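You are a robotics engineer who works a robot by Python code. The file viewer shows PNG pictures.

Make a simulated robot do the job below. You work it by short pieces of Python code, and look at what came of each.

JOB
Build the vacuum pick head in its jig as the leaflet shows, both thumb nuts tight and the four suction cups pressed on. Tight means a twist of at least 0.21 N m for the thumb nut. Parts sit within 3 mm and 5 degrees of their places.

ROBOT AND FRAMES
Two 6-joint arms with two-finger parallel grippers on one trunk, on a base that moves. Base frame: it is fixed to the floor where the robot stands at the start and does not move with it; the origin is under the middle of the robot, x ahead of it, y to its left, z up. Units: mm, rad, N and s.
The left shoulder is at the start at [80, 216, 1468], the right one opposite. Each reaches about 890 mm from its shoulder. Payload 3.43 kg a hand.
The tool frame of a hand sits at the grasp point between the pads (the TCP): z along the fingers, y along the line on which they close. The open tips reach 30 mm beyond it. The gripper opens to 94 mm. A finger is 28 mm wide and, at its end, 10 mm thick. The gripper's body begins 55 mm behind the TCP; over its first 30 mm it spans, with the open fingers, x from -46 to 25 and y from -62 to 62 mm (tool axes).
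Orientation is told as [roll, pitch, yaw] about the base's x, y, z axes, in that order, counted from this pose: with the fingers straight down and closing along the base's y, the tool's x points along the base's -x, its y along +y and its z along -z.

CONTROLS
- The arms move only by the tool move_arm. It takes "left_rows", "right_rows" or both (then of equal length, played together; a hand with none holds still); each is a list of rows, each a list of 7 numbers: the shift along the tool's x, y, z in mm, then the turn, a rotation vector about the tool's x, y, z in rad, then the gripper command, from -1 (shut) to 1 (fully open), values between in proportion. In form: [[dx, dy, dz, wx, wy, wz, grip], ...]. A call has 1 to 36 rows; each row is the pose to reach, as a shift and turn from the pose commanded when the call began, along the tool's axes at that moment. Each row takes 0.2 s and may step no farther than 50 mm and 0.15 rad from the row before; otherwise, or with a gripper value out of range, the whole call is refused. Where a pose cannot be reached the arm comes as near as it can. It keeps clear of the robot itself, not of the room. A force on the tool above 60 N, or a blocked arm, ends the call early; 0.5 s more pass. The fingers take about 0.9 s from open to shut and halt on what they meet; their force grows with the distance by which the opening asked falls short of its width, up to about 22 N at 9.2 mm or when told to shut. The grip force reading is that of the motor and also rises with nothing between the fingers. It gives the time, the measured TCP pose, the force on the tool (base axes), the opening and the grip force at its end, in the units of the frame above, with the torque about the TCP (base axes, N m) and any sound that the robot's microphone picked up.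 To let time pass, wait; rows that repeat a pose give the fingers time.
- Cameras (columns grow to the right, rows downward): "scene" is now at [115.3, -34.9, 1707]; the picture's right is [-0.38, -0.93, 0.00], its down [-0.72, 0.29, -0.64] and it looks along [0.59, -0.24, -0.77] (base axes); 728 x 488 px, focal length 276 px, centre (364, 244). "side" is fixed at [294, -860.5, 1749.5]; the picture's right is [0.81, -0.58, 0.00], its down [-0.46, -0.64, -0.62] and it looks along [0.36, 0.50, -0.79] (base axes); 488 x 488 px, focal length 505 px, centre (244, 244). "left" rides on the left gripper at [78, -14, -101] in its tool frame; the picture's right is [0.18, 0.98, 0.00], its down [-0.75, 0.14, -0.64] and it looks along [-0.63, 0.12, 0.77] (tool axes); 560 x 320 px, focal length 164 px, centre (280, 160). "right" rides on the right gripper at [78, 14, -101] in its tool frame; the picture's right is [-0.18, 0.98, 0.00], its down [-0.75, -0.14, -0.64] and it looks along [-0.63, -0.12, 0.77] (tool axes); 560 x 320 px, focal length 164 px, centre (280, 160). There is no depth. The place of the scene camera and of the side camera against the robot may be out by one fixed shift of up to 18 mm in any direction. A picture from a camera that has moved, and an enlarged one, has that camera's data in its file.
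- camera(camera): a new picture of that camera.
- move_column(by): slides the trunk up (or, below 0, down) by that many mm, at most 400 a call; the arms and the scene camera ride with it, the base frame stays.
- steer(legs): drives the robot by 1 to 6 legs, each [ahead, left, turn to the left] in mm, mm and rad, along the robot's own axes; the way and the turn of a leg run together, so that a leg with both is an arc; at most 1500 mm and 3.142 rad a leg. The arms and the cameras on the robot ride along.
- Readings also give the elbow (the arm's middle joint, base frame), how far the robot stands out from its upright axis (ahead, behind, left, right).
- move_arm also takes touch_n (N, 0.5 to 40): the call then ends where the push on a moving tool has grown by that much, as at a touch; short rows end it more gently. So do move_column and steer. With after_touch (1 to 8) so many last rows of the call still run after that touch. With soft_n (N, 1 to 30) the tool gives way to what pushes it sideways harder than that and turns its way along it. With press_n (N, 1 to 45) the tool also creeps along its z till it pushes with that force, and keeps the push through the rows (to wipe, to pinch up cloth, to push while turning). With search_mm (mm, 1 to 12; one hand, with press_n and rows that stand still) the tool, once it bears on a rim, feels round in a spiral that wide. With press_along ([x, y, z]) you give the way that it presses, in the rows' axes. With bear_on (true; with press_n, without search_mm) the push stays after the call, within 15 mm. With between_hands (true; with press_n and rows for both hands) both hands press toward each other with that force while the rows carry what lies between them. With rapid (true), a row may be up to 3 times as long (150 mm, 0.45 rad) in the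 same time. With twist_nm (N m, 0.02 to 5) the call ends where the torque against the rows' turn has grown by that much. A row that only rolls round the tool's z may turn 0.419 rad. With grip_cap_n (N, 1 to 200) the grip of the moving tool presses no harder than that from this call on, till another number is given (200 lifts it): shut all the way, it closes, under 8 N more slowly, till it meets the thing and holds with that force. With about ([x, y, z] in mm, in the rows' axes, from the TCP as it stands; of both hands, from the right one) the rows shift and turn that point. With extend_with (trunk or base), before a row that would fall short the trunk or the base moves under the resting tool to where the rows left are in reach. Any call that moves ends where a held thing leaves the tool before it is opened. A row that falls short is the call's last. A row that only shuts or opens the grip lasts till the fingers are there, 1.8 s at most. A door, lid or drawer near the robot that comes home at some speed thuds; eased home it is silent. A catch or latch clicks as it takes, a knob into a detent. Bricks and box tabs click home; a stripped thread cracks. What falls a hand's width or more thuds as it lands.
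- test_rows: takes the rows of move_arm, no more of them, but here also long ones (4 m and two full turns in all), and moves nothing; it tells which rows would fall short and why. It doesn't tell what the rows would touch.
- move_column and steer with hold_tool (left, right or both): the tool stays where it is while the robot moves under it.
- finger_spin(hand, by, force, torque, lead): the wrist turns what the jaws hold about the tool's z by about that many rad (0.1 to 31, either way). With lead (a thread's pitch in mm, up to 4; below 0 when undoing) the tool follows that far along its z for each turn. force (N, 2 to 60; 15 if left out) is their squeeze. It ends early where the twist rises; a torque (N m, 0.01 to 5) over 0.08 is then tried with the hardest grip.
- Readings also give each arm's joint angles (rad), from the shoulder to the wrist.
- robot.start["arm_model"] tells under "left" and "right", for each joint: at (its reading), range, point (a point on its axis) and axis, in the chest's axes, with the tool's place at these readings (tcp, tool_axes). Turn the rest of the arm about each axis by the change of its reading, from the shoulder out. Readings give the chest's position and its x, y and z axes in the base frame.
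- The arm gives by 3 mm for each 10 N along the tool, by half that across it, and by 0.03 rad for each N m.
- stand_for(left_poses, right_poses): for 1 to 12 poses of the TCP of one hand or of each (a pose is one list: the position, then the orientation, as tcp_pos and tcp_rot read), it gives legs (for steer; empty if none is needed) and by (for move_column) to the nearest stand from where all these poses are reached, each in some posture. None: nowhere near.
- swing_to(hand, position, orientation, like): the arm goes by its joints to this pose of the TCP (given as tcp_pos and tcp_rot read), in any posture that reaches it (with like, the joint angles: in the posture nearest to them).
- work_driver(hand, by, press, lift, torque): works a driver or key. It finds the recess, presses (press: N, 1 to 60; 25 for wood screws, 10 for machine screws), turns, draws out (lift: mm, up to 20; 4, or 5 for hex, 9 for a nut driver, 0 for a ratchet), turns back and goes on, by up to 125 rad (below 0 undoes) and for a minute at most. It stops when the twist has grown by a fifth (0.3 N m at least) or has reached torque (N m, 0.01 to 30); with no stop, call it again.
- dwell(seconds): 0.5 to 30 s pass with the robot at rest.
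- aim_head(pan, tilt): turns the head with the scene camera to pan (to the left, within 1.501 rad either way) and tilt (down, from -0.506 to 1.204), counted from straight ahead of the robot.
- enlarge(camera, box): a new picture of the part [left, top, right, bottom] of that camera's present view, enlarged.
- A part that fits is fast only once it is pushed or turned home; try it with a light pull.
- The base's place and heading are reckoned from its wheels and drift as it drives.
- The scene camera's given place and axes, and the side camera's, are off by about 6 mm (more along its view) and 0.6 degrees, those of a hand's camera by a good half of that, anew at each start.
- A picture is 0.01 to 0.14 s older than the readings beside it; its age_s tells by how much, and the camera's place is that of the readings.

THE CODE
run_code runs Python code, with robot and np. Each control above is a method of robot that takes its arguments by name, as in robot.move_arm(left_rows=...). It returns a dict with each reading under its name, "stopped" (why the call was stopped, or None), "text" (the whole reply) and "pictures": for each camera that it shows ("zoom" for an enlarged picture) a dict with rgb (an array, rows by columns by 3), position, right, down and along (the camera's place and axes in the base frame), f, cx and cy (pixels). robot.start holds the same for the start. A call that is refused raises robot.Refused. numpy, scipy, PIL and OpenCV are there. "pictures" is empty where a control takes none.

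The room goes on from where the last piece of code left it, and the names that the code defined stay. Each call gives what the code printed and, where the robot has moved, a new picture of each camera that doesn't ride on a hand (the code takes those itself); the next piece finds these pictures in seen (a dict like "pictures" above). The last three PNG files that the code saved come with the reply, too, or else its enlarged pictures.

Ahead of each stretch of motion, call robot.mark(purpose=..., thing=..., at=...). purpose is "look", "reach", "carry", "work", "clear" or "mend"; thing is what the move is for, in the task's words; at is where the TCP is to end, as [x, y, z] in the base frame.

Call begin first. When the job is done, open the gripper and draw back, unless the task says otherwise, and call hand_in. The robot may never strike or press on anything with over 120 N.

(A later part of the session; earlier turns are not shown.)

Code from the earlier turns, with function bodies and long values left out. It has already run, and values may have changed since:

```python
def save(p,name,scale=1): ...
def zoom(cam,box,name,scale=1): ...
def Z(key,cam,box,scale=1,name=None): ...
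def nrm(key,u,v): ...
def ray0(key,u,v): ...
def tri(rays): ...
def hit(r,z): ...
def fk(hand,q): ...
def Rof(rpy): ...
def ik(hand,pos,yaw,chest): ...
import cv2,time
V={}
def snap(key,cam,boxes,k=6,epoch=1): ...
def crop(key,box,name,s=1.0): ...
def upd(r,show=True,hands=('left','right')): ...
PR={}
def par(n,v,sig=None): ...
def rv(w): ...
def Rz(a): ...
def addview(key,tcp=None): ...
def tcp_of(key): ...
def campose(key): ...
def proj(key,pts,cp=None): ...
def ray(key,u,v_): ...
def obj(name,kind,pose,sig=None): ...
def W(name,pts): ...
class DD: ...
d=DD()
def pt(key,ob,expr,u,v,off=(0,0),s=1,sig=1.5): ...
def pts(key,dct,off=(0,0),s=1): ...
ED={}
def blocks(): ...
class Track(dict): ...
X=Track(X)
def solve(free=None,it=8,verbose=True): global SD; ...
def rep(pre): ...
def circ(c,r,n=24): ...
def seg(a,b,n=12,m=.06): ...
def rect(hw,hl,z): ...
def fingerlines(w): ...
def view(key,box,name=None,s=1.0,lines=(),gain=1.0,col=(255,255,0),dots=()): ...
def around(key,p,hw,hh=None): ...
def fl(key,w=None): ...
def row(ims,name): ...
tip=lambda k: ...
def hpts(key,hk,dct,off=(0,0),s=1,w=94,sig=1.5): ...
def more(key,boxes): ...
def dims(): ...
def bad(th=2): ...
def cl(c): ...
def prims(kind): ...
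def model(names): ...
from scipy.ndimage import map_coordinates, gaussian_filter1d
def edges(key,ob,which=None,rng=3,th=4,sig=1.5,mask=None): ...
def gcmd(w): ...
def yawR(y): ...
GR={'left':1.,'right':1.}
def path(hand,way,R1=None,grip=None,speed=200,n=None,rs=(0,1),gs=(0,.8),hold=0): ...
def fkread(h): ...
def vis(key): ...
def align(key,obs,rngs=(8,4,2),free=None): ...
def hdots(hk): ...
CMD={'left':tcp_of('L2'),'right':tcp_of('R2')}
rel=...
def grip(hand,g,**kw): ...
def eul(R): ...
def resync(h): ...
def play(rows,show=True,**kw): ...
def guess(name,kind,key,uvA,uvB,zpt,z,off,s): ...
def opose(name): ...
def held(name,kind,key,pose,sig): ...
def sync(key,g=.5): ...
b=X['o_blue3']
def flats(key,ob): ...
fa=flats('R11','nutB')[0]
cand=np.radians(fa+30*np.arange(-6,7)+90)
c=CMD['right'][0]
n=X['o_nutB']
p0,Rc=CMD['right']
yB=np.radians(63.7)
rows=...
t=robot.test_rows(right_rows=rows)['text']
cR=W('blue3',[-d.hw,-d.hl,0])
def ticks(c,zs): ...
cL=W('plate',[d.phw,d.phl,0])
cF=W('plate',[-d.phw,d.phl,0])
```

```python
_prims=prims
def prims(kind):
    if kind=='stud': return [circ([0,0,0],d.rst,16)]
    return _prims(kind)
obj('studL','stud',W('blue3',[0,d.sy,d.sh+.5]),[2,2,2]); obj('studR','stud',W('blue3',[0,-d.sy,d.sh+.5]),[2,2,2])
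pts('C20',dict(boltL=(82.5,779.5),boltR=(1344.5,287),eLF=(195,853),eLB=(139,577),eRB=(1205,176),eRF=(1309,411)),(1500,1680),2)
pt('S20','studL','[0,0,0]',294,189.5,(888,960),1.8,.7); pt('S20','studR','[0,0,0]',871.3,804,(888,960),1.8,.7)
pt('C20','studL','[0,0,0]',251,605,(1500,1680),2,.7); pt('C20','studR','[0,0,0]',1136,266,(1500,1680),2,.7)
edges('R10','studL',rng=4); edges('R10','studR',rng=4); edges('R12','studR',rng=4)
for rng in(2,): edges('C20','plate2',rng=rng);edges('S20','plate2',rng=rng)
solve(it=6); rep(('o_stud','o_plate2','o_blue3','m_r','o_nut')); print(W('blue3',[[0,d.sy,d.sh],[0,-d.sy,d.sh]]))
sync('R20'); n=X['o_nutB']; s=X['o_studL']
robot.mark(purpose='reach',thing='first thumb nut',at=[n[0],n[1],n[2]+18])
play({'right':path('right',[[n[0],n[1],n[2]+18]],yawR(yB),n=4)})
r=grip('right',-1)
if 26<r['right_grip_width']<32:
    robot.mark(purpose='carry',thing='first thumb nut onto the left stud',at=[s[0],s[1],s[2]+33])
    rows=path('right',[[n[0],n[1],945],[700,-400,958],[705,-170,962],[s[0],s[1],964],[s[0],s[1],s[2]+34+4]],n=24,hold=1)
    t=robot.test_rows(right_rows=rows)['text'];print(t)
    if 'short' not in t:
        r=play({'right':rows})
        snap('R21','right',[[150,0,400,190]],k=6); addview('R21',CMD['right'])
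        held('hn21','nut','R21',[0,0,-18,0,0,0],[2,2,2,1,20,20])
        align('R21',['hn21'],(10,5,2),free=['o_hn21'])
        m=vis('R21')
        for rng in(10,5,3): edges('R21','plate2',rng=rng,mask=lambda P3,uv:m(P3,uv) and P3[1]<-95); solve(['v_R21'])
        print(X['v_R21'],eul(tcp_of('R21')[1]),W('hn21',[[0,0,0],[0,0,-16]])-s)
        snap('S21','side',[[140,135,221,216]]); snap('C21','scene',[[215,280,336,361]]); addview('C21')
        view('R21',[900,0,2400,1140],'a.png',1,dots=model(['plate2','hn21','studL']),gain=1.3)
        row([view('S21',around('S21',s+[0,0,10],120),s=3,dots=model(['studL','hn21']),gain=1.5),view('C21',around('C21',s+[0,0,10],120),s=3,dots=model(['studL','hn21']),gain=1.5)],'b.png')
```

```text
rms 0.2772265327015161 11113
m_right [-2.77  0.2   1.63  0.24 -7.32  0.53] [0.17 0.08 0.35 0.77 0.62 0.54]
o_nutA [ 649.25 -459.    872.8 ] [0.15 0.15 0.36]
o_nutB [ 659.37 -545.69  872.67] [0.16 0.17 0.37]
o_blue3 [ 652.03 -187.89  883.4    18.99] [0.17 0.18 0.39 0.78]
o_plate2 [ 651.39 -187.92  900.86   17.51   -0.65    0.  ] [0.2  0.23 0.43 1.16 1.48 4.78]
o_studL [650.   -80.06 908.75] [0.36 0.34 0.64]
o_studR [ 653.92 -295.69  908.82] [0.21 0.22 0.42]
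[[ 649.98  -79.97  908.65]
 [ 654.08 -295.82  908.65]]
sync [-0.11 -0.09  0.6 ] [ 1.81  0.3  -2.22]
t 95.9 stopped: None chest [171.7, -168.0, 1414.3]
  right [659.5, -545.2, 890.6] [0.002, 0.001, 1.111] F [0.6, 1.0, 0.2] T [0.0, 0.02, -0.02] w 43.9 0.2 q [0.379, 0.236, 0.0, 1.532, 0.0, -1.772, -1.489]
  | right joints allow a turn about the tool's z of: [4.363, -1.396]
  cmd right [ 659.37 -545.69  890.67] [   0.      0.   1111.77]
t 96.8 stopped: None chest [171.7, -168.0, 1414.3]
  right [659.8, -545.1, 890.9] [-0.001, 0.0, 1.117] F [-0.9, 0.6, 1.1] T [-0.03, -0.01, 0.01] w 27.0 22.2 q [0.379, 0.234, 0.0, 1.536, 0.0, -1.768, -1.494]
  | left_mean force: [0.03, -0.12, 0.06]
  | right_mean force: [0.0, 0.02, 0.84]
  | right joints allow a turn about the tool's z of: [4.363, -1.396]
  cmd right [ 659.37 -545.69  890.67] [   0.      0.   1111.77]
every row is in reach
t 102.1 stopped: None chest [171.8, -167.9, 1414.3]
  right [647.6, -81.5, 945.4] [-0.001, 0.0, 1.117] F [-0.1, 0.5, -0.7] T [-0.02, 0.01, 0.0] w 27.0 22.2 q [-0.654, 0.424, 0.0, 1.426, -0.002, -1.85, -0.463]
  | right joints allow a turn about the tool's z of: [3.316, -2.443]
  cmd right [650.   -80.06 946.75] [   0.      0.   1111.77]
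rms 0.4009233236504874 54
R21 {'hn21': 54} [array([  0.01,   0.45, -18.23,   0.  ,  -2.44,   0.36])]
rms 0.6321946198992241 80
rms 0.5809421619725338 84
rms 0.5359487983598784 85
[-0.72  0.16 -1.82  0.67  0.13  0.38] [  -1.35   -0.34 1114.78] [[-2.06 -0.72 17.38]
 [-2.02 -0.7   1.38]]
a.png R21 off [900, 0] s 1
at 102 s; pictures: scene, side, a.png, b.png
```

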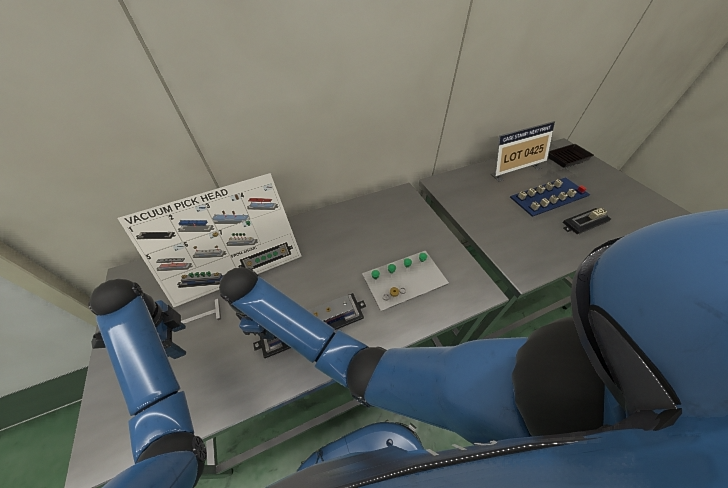

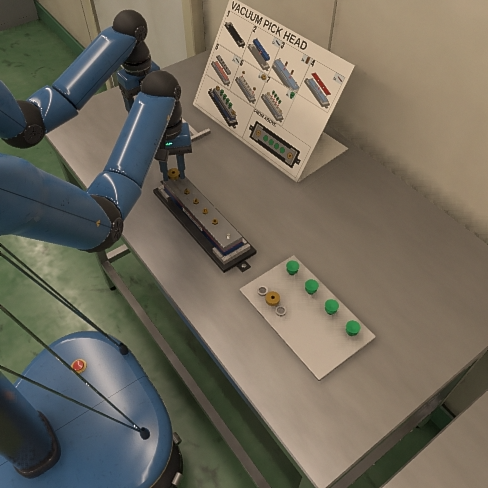

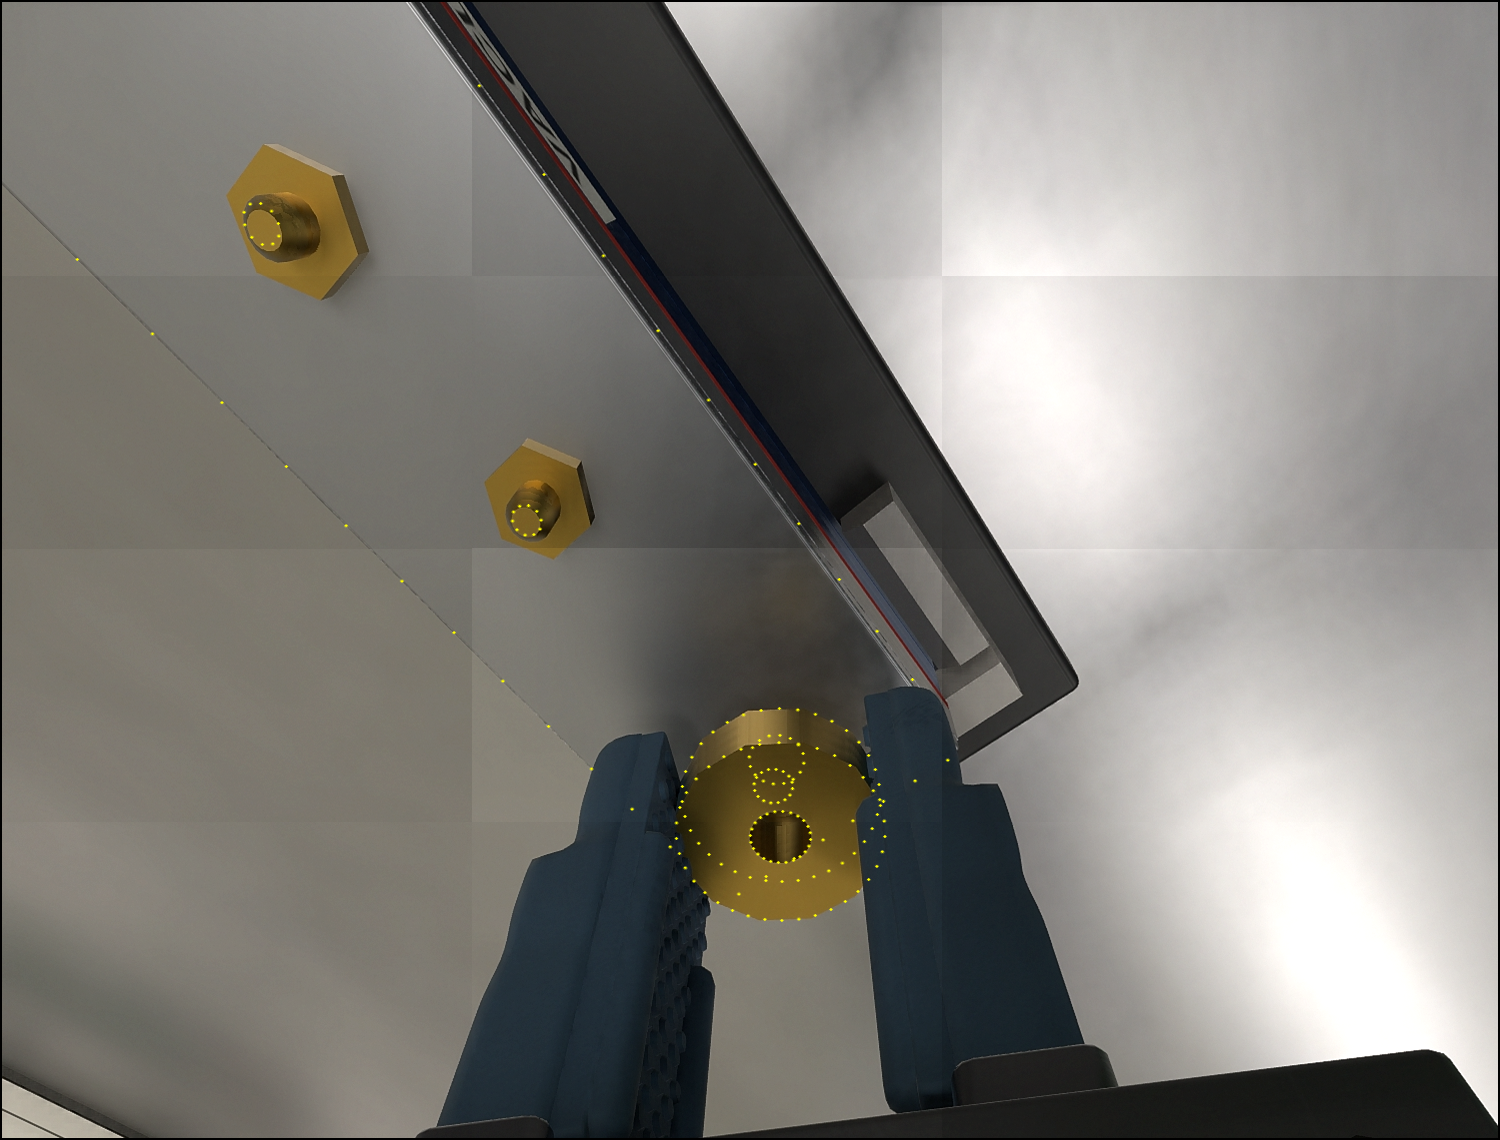

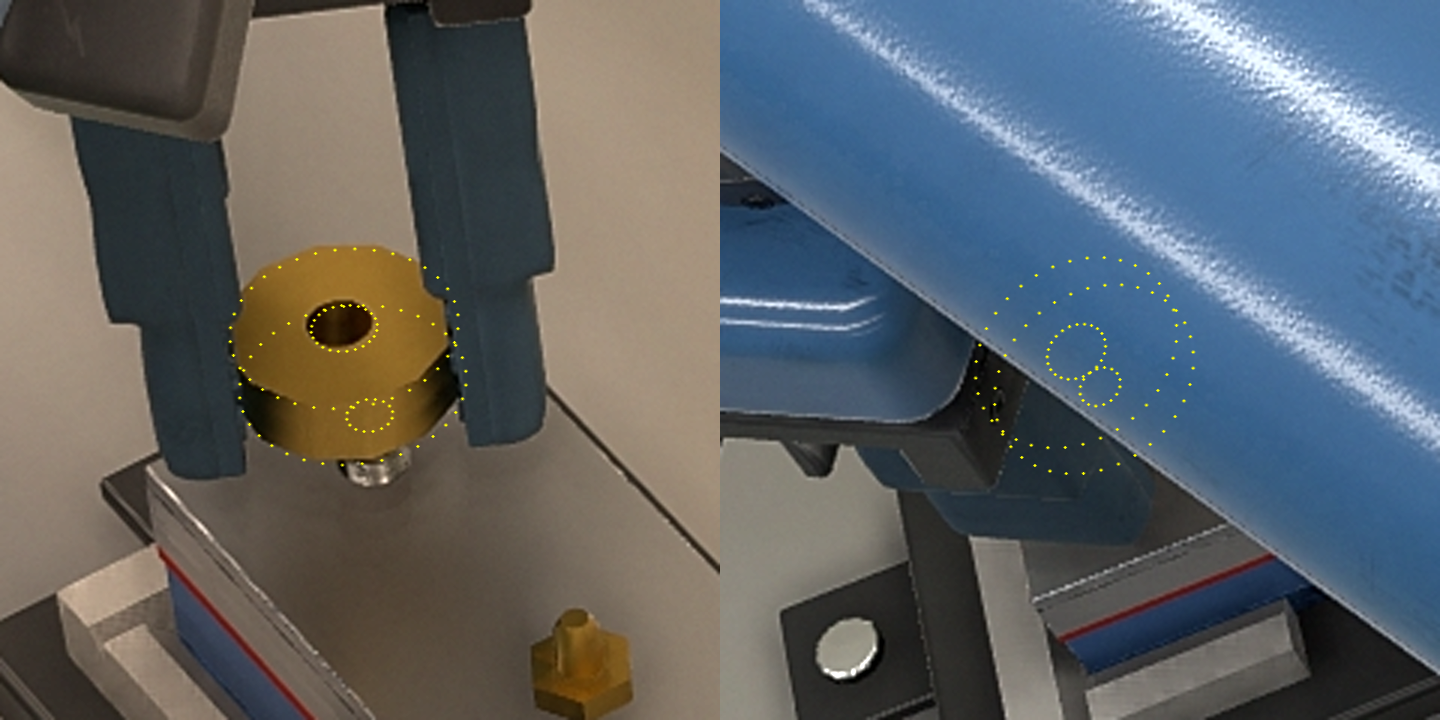

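```python
pt('R21','plate2','[0,d.b1,d.barbh]',264,230,(900,0),1,.7); pt('R21','plate2','[0,d.b2,d.barbh]',526.5,521,(900,0),1,.7)
pt('S21','hn21','[0,0,0]',339.5,322.5,[int(a) for a in around('S21',s+[0,0,10],120)[:2]],3,.7)
PR['v_R21']=(np.zeros(6),np.array([1,1,1,2,2,2.]))
del ED[('R21','plate2')]; solve(['v_R21','o_hn21'])
for rng in(5,3,2):
    edges('R21','plate2',which=[0,6,7],rng=rng,th=2,mask=lambda P3,uv:m(P3,uv) and P3[1]<-95); edges('S21','hn21',which=[0],rng=2); edges('R21','jig',rng=rng,mask=lambda P3,uv:m(P3,uv) and P3[0]<620 and P3[2]>870); solve(['v_R21','o_hn21'])
print(X['v_R21'],X['o_hn21'],tcp_of('R21')[0],eul(tcp_of('R21')[1]),W('hn21',[[0,0,0],[0,0,-16]])-s)
view('R21',[900,0,2400,1140],'a.png',1,dots=model(['plate2','hn21','jig']),gain=1.3)
```

```text
rms 0.3945565727917296 60
rms 0.34283551308616256 122
rms 0.3269005498512292 122
rms 0.3269088679787473 122
[-1.34  0.   -0.51 -0.06 -0.22 -1.06] [  0.02   0.49 -18.17   0.    -1.78   0.41] [647.5  -80.53 945.67] [  -1.98    0.16 1113.35] [[-2.7  -0.92 18.75]
 [-2.66 -0.92  2.75]]
a.png R21 off [900, 0] s 1
at 102 s; pictures: a.png
```

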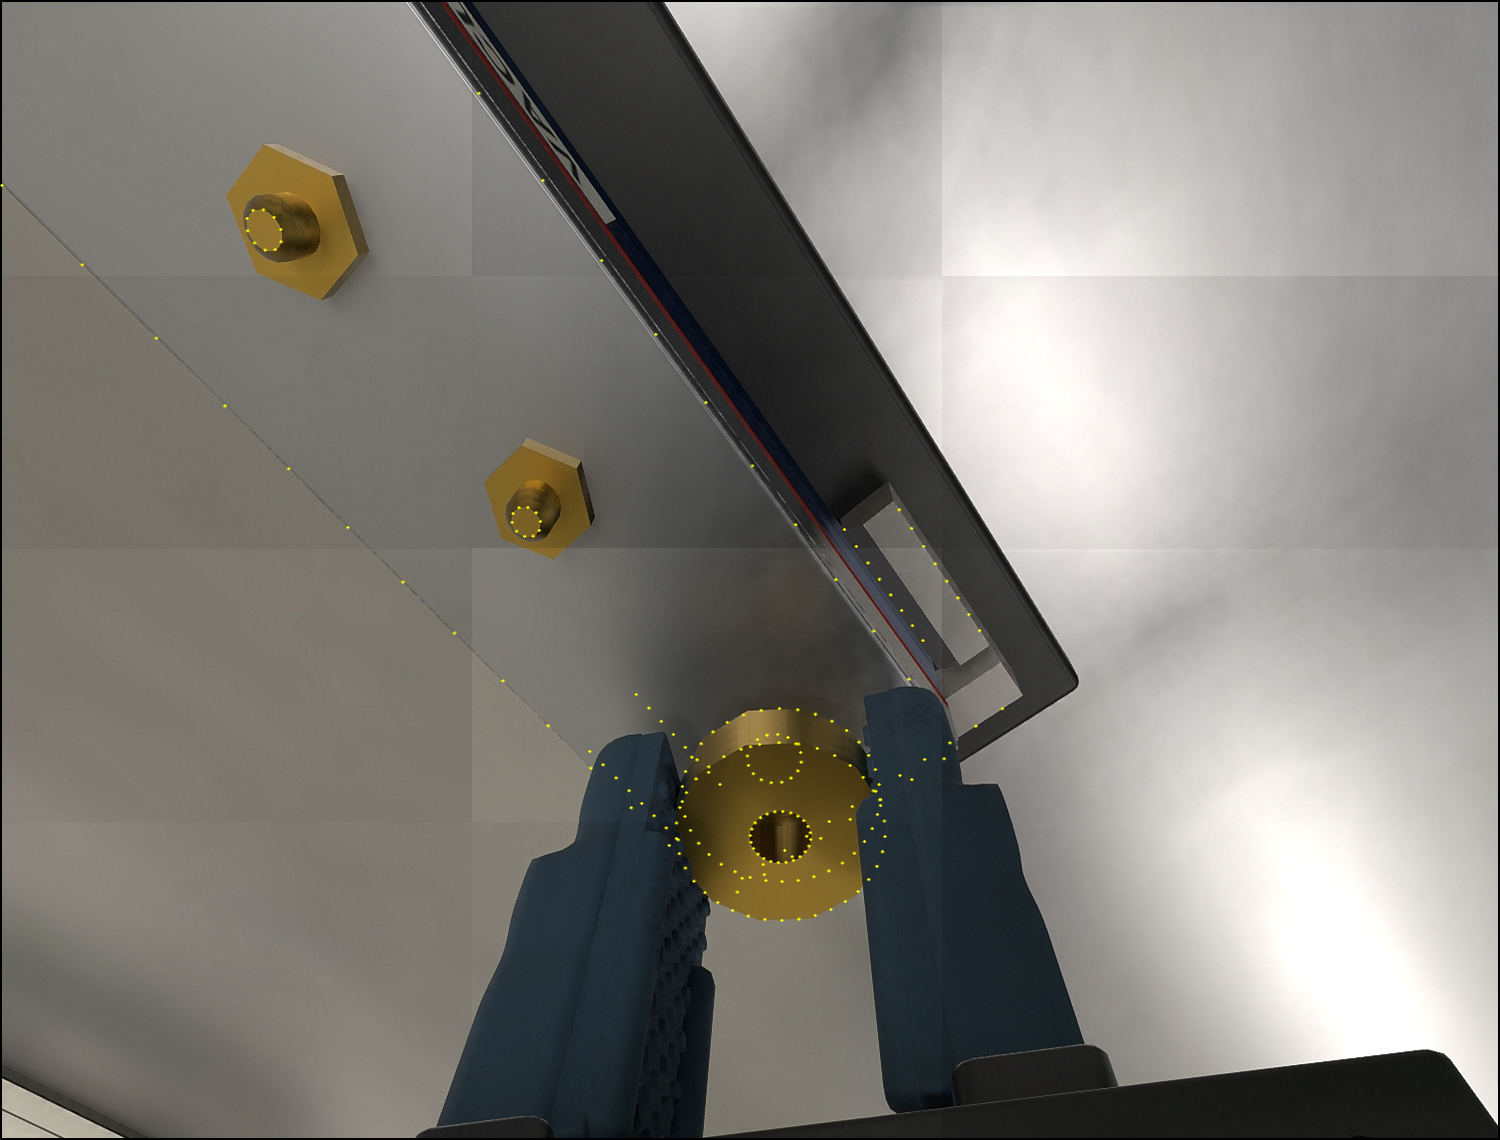

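```python
sync('R21'); c=CMD['right'][0]
play({'right':path('right',[c+[2.6,.8,-1.2]],yawR(yB),n=2,hold=1)})
def meas_nut(i,prev,s,which,pm):
    k='R%d'%i; hn='hn%d'%i
    snap(k,'right',[[150,0,400,190]],k=6); addview(k,CMD['right']); PR['v_'+k]=(np.zeros(6),np.array([1,1,1,2,2,2.]))
    u=proj('S0',s)/6; snap('S%d'%i,'side',[[u[0]-40,u[1]-50,u[0]+41,u[1]+31]])
    held(hn,'nut',k,X['o_'+prev],[1,1,1,1,20,20]); align(k,[hn],(6,3,2),free=['o_'+hn]); m=vis(k)
    for rng in(8,5,3,2):
        edges(k,'plate2',which=which,rng=rng,th=2,mask=lambda P3,uv:m(P3,uv) and pm(P3)); edges('S%d'%i,hn,which=[0],rng=min(rng,4)); solve(['v_'+k,'o_'+hn],verbose=rng==2)
    print(X['v_'+k],X['o_'+hn],tcp_of(k)[0],eul(tcp_of(k)[1]),W(hn,[[0,0,0],[0,0,-16]])-s)
    row([view(k,[900,0,2400,1140],s=.8,dots=model(['plate2',hn]),gain=1.3),view('S%d'%i,around('S0',s+[0,0,10],100),s=3,dots=model([hn]),gain=1.5)],'a.png')
meas_nut(22,'hn21',s,[0,6,7],lambda P3:P3[1]<-95)
```

```text
sync [-2.5  -0.47 -1.08] [-1.98  0.16  1.57]
t 102.8 stopped: None chest [171.9, -167.8, 1414.3]
  right [650.2, -79.7, 944.1] [-0.001, 0.0, 1.117] F [-0.4, 0.3, -0.5] T [0.03, 0.0, -0.03] w 27.0 21.7 q [-0.653, 0.433, 0.0, 1.412, -0.002, -1.843, -0.464]
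  | right joints allow a turn about the tool's z of: [3.316, -2.443]
  cmd right [650.1  -79.73 944.47] [   0.      0.   1111.77]
rms 0.3987234945827824 54
R22 {'hn22': 54} [array([  0.02,   0.49, -18.17,   0.  ,  -0.49,  -1.61])]
rms 0.38321987913494465 107
[-0.06  0.28  0.33 -0.1   2.38  0.37] [  0.03   0.54 -18.05  -0.     0.87  -1.93] [650.33 -79.27 944.83] [   1.24    1.45 1114.76] [[ 0.03  0.29 18.03]
 [-0.03  0.28  2.03]]
at 103 s; pictures: scene, side, a.png
```

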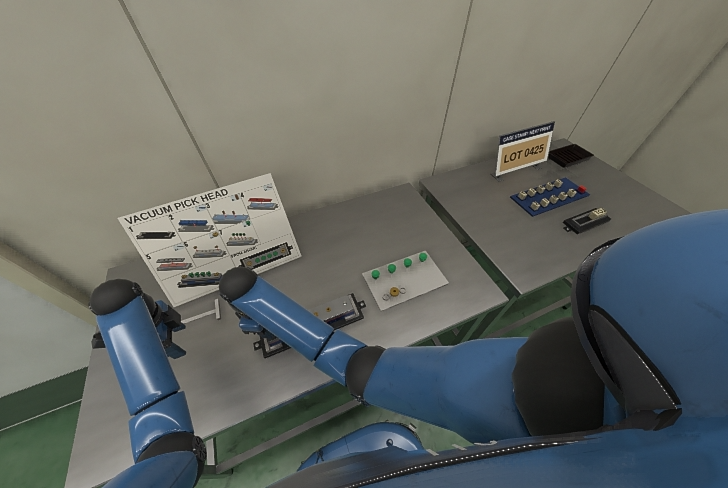

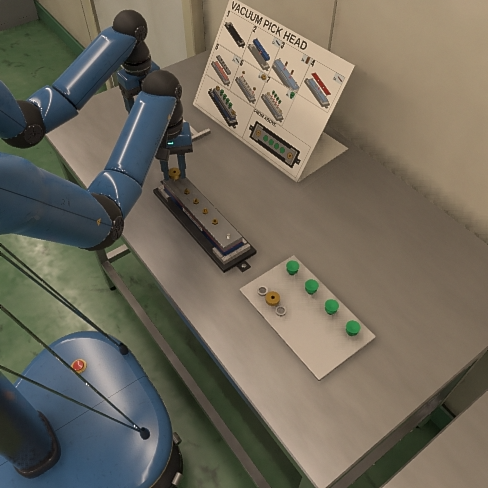

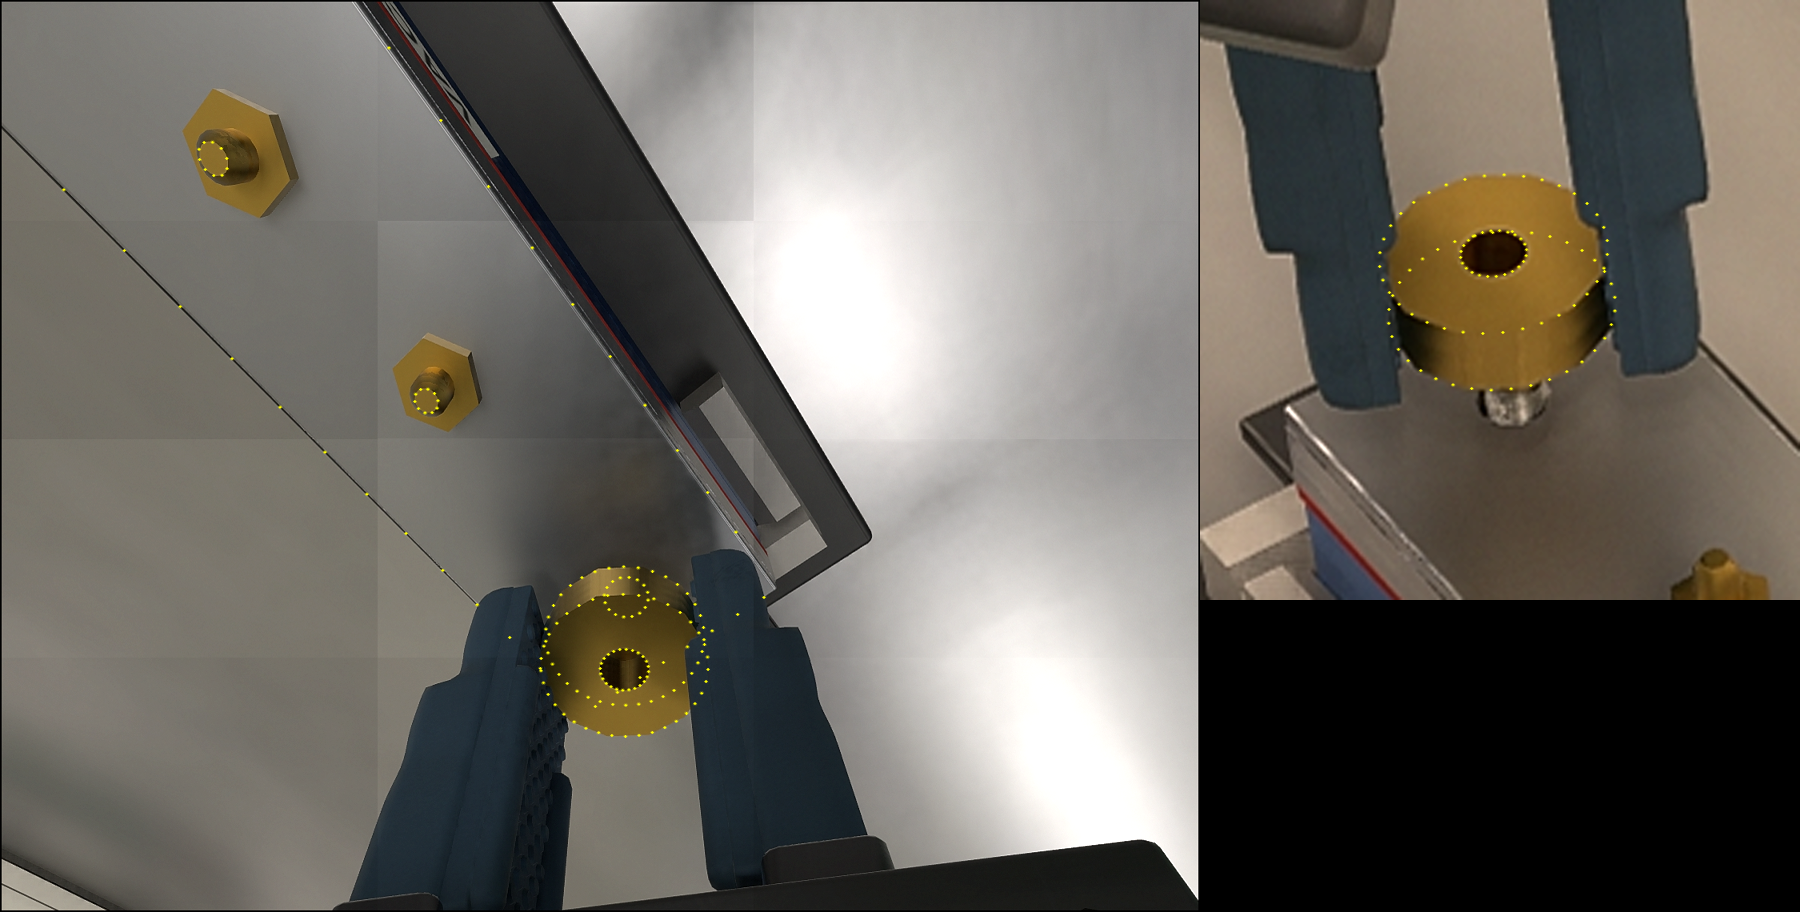

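```python
sync('R22',0); c,Rc=CMD['right']
rows=[[float(a) for a in np.r_[Rc.T@np.array([0,-.3,-z]),0,0,0,-1]] for z in np.arange(1,10,1.)]
r=play({'right':rows},touch_n=3)
meas_nut(23,'hn22',s,[0,6,7],lambda P3:P3[1]<-95)
```

```text
sync [0.23 0.46 0.36] [1.24 1.45 2.98]
t 104.8 stopped: stopped in row 8 (right hand): the force on the tool changed by as much as was asked; the commanded pose now lies on the row's line, as far along as the tool got chest [171.8, -167.9, 1414.2]
  right [650.1, -78.8, 938.9] [-0.001, 0.002, 1.117] F [-1.2, -0.1, -2.1] T [-0.05, 0.08, 0.01] w 27.0 22.2 q [-0.651, 0.431, 0.0, 1.395, -0.002, -1.827, -0.464]
  | right joints allow a turn about the tool's z of: [3.316, -2.443]
  | stopped in row 8 (right hand): the force on the tool changed by as much as was asked; the commanded pose now lies on the row's line, as far along as the tool got
  cmd right [650.4  -79.29 939.36] [  -1.14    1.99 1115.93]
rms 0.4060752600816453 55
R23 {'hn23': 55} [array([  0.01,   0.54, -18.11,   0.  ,  -0.11,  -3.04])]
rms 0.3338072681681317 108
[-0.37 -0.52 -0.11 -0.23  0.48 -0.49] [ -0.01   0.52 -18.14   0.     0.13  -3.54] [650.22 -79.65 939.12] [  -1.2     2.2  1115.05] [[-0.   -0.11 12.24]
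 [-0.05 -0.13 -3.76]]
at 105 s; pictures: scene, side, a.png
```

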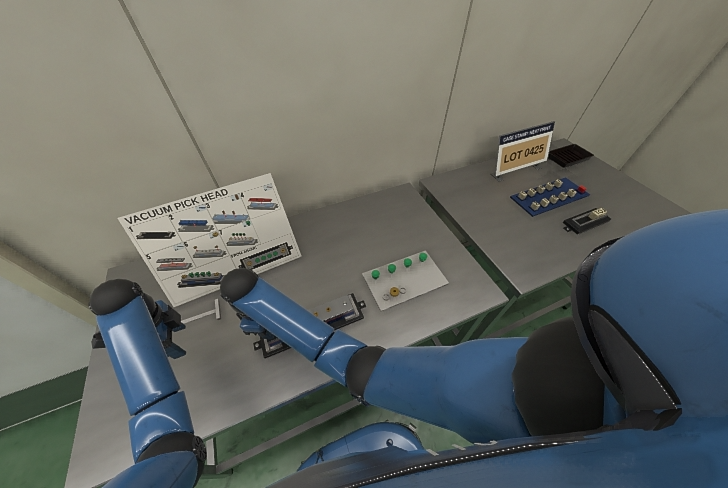

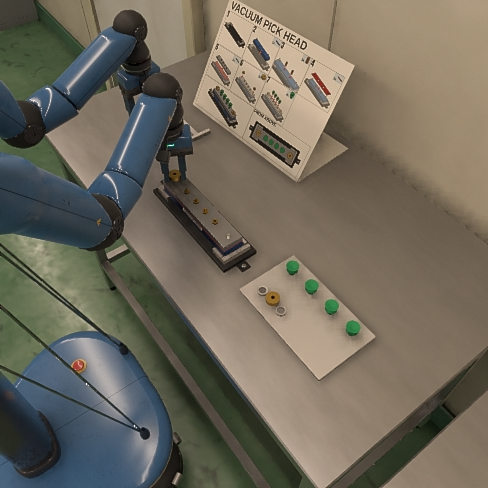

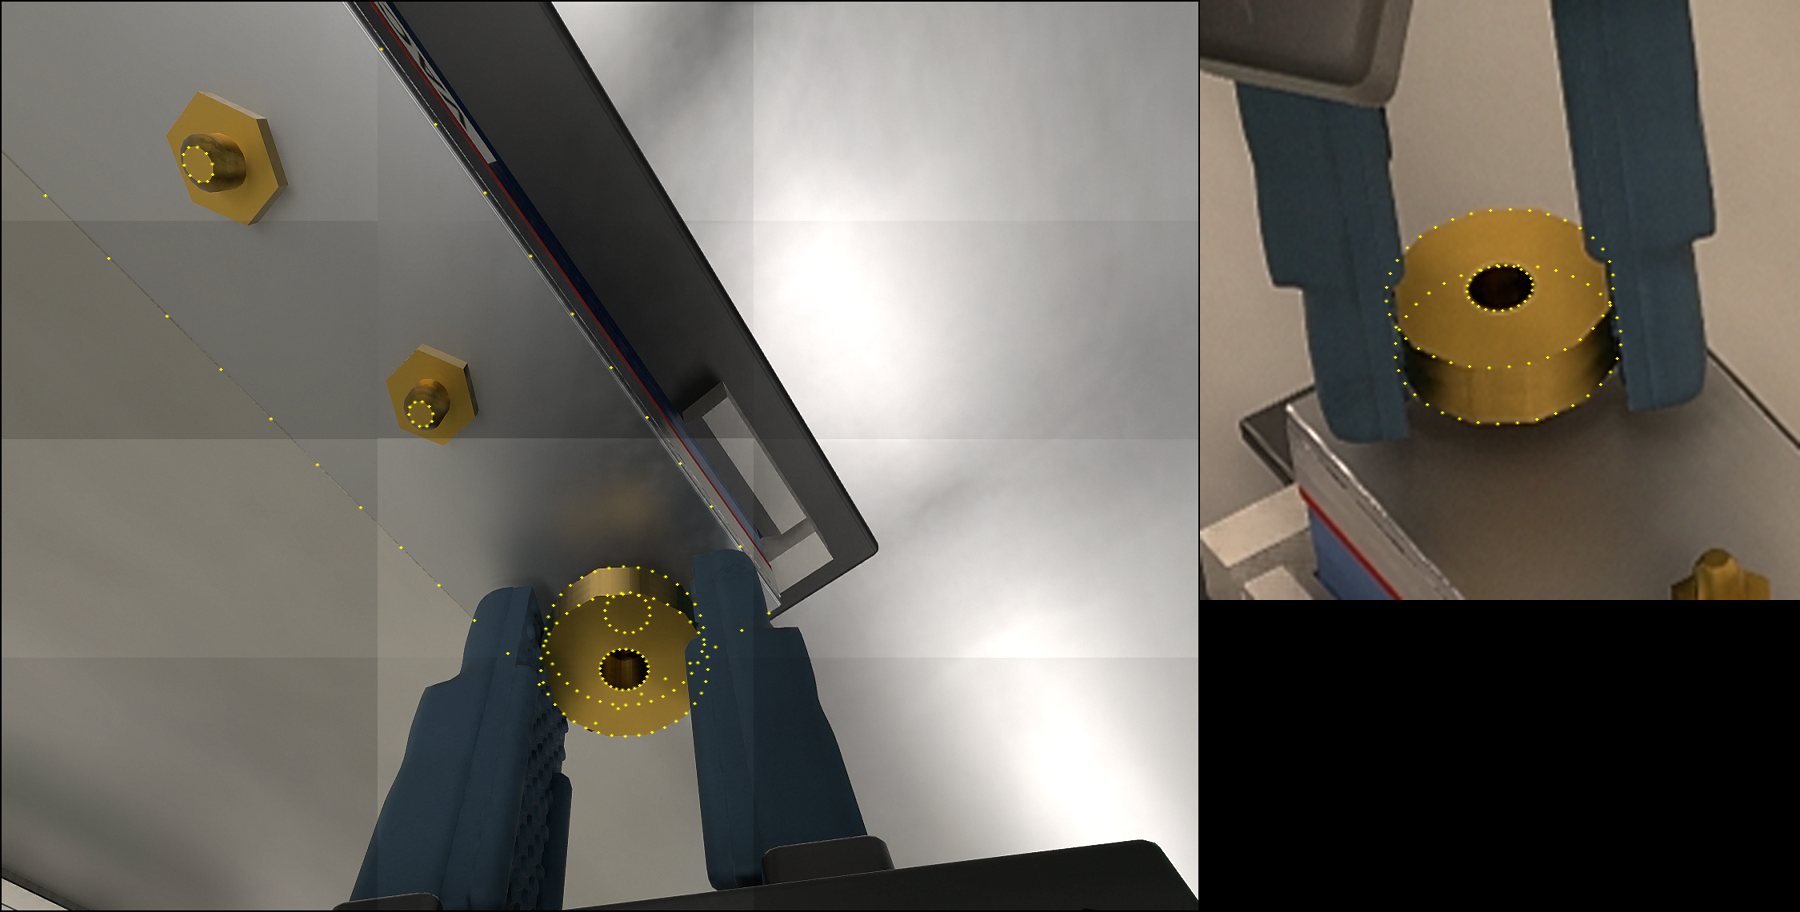

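```python
sync('R23',1)
robot.mark(purpose='work',thing='first thumb nut',at=[s[0],s[1],934.6])
rows=[[0,0,0,0,0,float(a),-1] for a in (0,.1,.35,.7,1.05,1.4,1.75,2.1,2.45,2.8,3.05,3.14)]
r=play({'right':rows},press_n=3,twist_nm=.18)
def side_nut(i,s,z0):
    k='S%d'%i; u=proj('S0',s)/6; snap(k,'side',[[u[0]-40,u[1]-50,u[0]+41,u[1]+31]])
    kr='R%d'%i; snap(kr,'right',[[150,0,400,190]],k=4); addview(kr); PR['v_'+kr]=(np.zeros(6),np.array([1,1,1,2,2,2.]))
    nn='n%d'%i; obj(nn,'nut',[s[0],s[1],z0],[.3,.3,3]); return k,kr,nn
k,kr,nn=side_nut(24,s,920.4)
m=vis(kr)
for rng in(8,5,3,2):
    edges(kr,'plate2',which=[0,2,3],rng=rng,th=2,mask=m); edges(kr,'jig',which=[0],rng=rng,mask=m); edges(kr,nn,rng=rng,mask=m); solve(['v_'+kr,'o_'+nn],verbose=rng==2)
print(X['o_'+nn],tcp_of(kr)[0],eul(tcp_of(kr)[1]))
row([view(kr,[600,0,1600,760],s=1.2,dots=model(['plate2','jig',nn]),gain=1.3),view(k,around('S0',s+[0,0,10],100),s=3,dots=model([nn]),gain=1.5)],'a.png')
```

```text
sync [-0.18 -0.36 -0.24] [-0.06  0.21 -0.87]
t 107.8 stopped: None chest [171.2, -168.4, 1414.3]
  right [651.6, -79.5, 938.2] [-0.001, -0.005, -2.033] F [-1.7, -3.2, 2.8] T [-0.01, 0.07, 0.04] w 27.0 22.1 q [-0.649, 0.433, 0.0, 1.388, 0.0, -1.829, 2.681]
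  | right joints allow a turn about the tool's z of: [0.175, -5.585]
  cmd right [650.86 -80.19 938.6 ] [   -2.15    -5.9  -2032.37]
rms 0.3320123118461248 81
[650.24 -80.04 920.34] [650.29 -80.23 938.87] [   -2.41    -4.8  -2031.51]
at 108 s; pictures: scene, side, a.png
```

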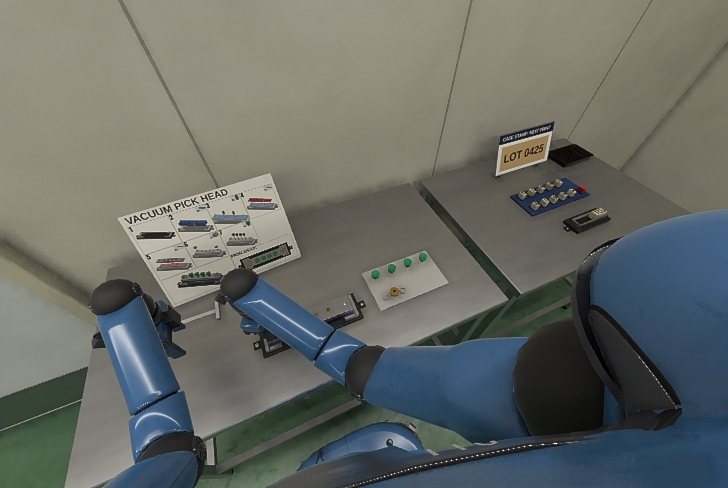

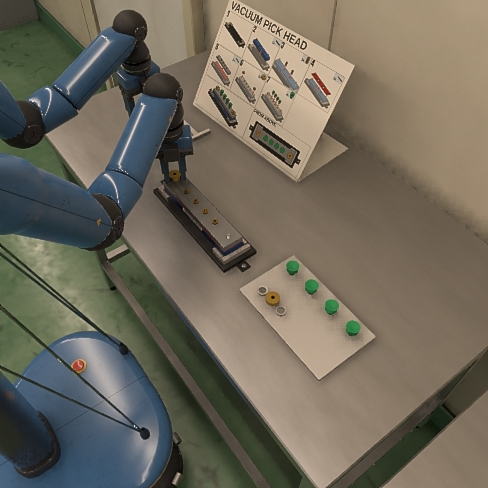

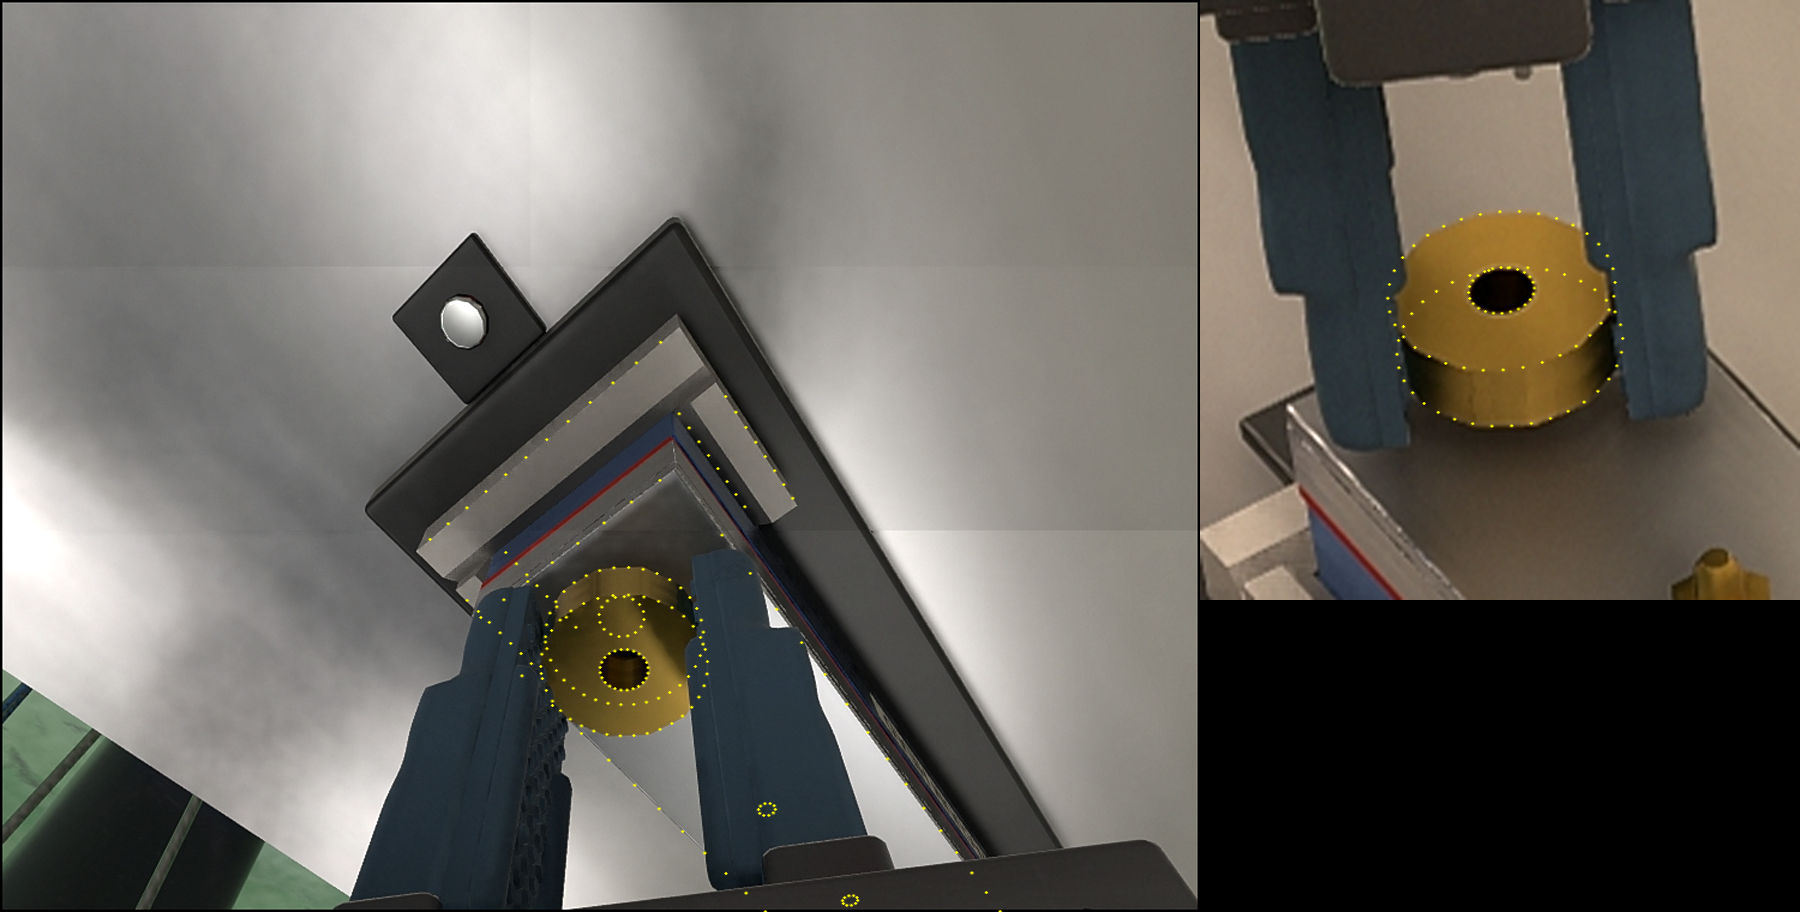

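```python
robot.mark(purpose='work',thing='first thumb nut',at=[s[0],s[1],934.6])
r=upd(robot.finger_spin(hand='right',by=28,force=15,torque=.3,lead=1.25),hands=('right',)); resync('right'); GR['right']=gcmd(r['right_grip_width'])
k,kr,nn=side_nut(25,s,916.5)
m=vis(kr)
for rng in(8,5,3,2):
    edges(kr,'plate2',rng=rng,th=2,mask=m); edges(kr,'jig',which=[0],rng=rng,mask=m); edges(kr,nn,rng=rng,mask=m); solve(['v_'+kr,'o_'+nn],verbose=rng==2)
print(X['o_'+nn],tcp_of(kr)[0],eul(tcp_of(kr)[1]))
row([view(kr,[600,0,1600,760],s=1.2,dots=model(['plate2','jig',nn]),gain=1.3),view(k,around('S0',s+[0,0,10],100),s=3,dots=model([nn]),gain=1.5)],'a.png')
```

```text
t 175.9 stopped: the twist at the wrist rose to the torque asked for chest [171.9, -167.9, 1414.2]
  right [650.9, -79.4, 931.0] [0.004, -0.003, 1.515] F [-0.3, 0.6, -0.3] T [-0.02, 0.0, -0.01] w 42.2 0.0 q [-0.649, 0.429, 0.0, 1.375, 0.003, -1.806, -0.866]
  | left_mean force: [0.33, 0.14, -0.01]
  | right_mean force: [-0.28, 0.06, 0.34]
  | fingers rolled: 22.619
  | strokes: 11
rms 0.3993241556296632 98
[649.9  -80.18 915.9 ] [650.27 -79.54 931.72] [   3.8    -2.13 1513.87]
at 176 s; pictures: scene, side, a.png
```

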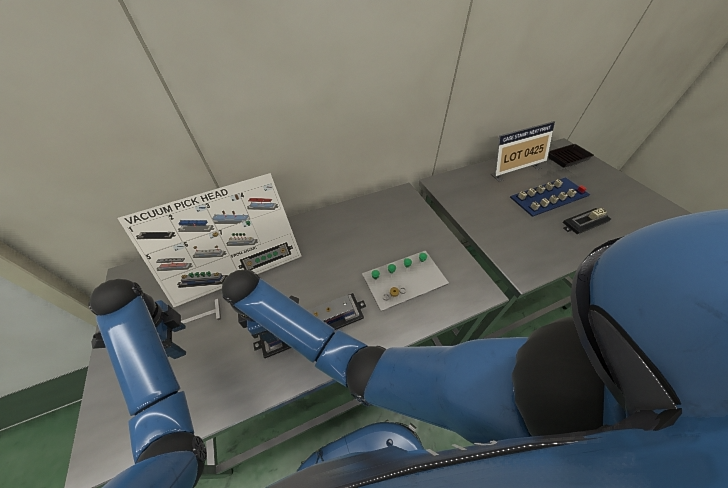

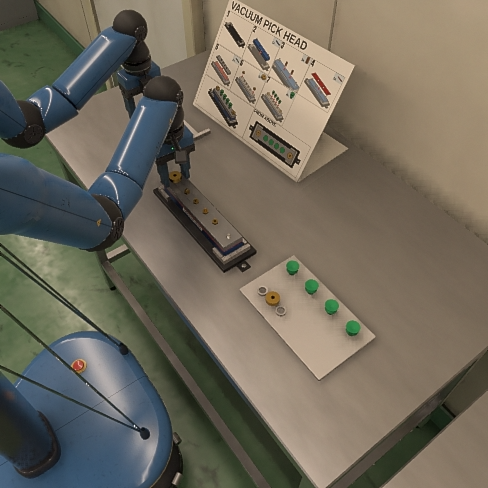

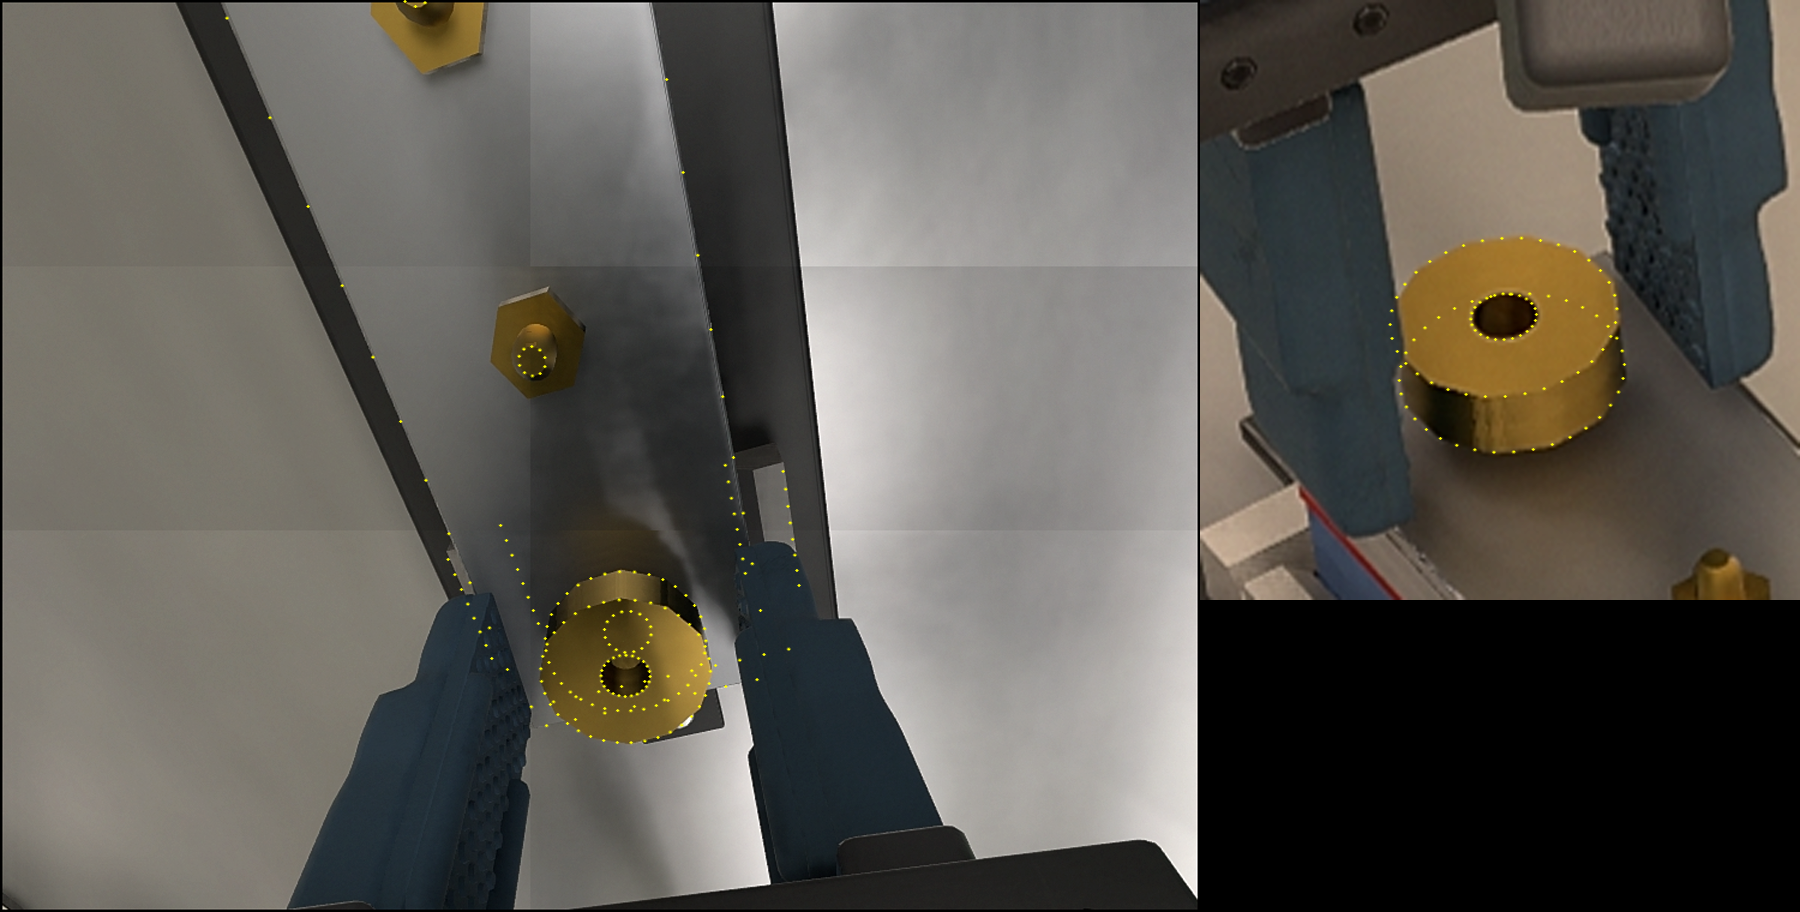

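```python
print('before',flats('R25','n25'),flats('S25','n25'),np.degrees(1.514)%30)
sync('R25',1)
robot.mark(purpose='work',thing='first thumb nut',at=[s[0],s[1],934])
play({'right':path('right',[[650,-80.1,934.2]],yawR(1.514),-1,n=2,gs=(0,1),hold=2)})
r=play({'right':[[0,0,0,0,0,float(a),-1] for a in np.arange(0,.25,.012)]},twist_nm=.27)
k,kr,nn=side_nut(26,s,916)
m=vis(kr)
for rng in(8,5,3,2):
    edges(kr,'plate2',rng=rng,th=2,mask=m); edges(kr,nn,rng=rng,mask=m); solve(['v_'+kr,'o_'+nn],verbose=rng==2)
print(X['o_'+nn],tcp_of(kr)[0],eul(tcp_of(kr)[1]),flats('R26','n26'),flats('S26','n26'))
row([view(kr,[600,0,1600,760],s=1.2,dots=model(['plate2']),gain=1.3),view(k,around('S0',s+[0,0,10],100),s=3,gain=1.5)],'a.png')
```

```text
before (np.float64(4.16949639885039), np.float64(0.1375494462950672), np.float64(14.692919484737006)) (np.float64(3.411145745514922), np.float64(0.11894226042799336), np.float64(14.780770763213967)) 26.745810182806636
sync [-0.62  0.04 -0.02] [ 0.04 -0.26 -1.6 ]
t 176.8 stopped: None chest [171.7, -167.9, 1414.2]
  right [650.9, -79.1, 934.3] [-0.001, 0.001, 1.516] F [-0.3, 1.0, -0.3] T [-0.01, -0.17, 0.01] w 27.1 22.0 q [-0.649, 0.428, 0.0, 1.386, 0.0, -1.813, -0.867]
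  | left_mean force: [0.15, 0.47, 0.12]
  | right_mean force: [-0.47, -0.11, -0.22]
  | right joints allow a turn about the tool's z of: [3.84, -2.094]
  cmd right [650.  -80.1 934.2] [   0.    0. 1514.]
t 178.2 stopped: stopped in row 4 (right hand): the torque grew by the amount asked; the commanded pose is now the measured one chest [171.5, -168.0, 1414.3]
  right [651.0, -79.0, 934.4] [0.0, 0.002, 1.499] F [-2.6, -1.4, 0.7] T [-0.05, 0.09, -0.03] w 27.1 22.0 q [-0.649, 0.428, 0.0, 1.384, 0.0, -1.813, -0.85]
  | right joints allow a turn about the tool's z of: [3.84, -2.094]
  | stopped in row 4 (right hand): the torque grew by the amount asked; the commanded pose is now the measured one
  cmd right [650.82 -79.77 934.74] [   0.27    1.37 1499.13]
rms 0.35073515672853667 81
[649.96 -80.16 915.74] [649.92 -80.52 934.02] [  -0.17    2.02 1498.74] (np.float64(5.894660227994054), np.float64(0.11765889282506722), np.float64(14.529802069690366)) (np.float64(4.350073038921247), np.float64(0.15488683315509089), np.float64(14.497429998326938))
at 178 s; pictures: scene, side, a.png
```

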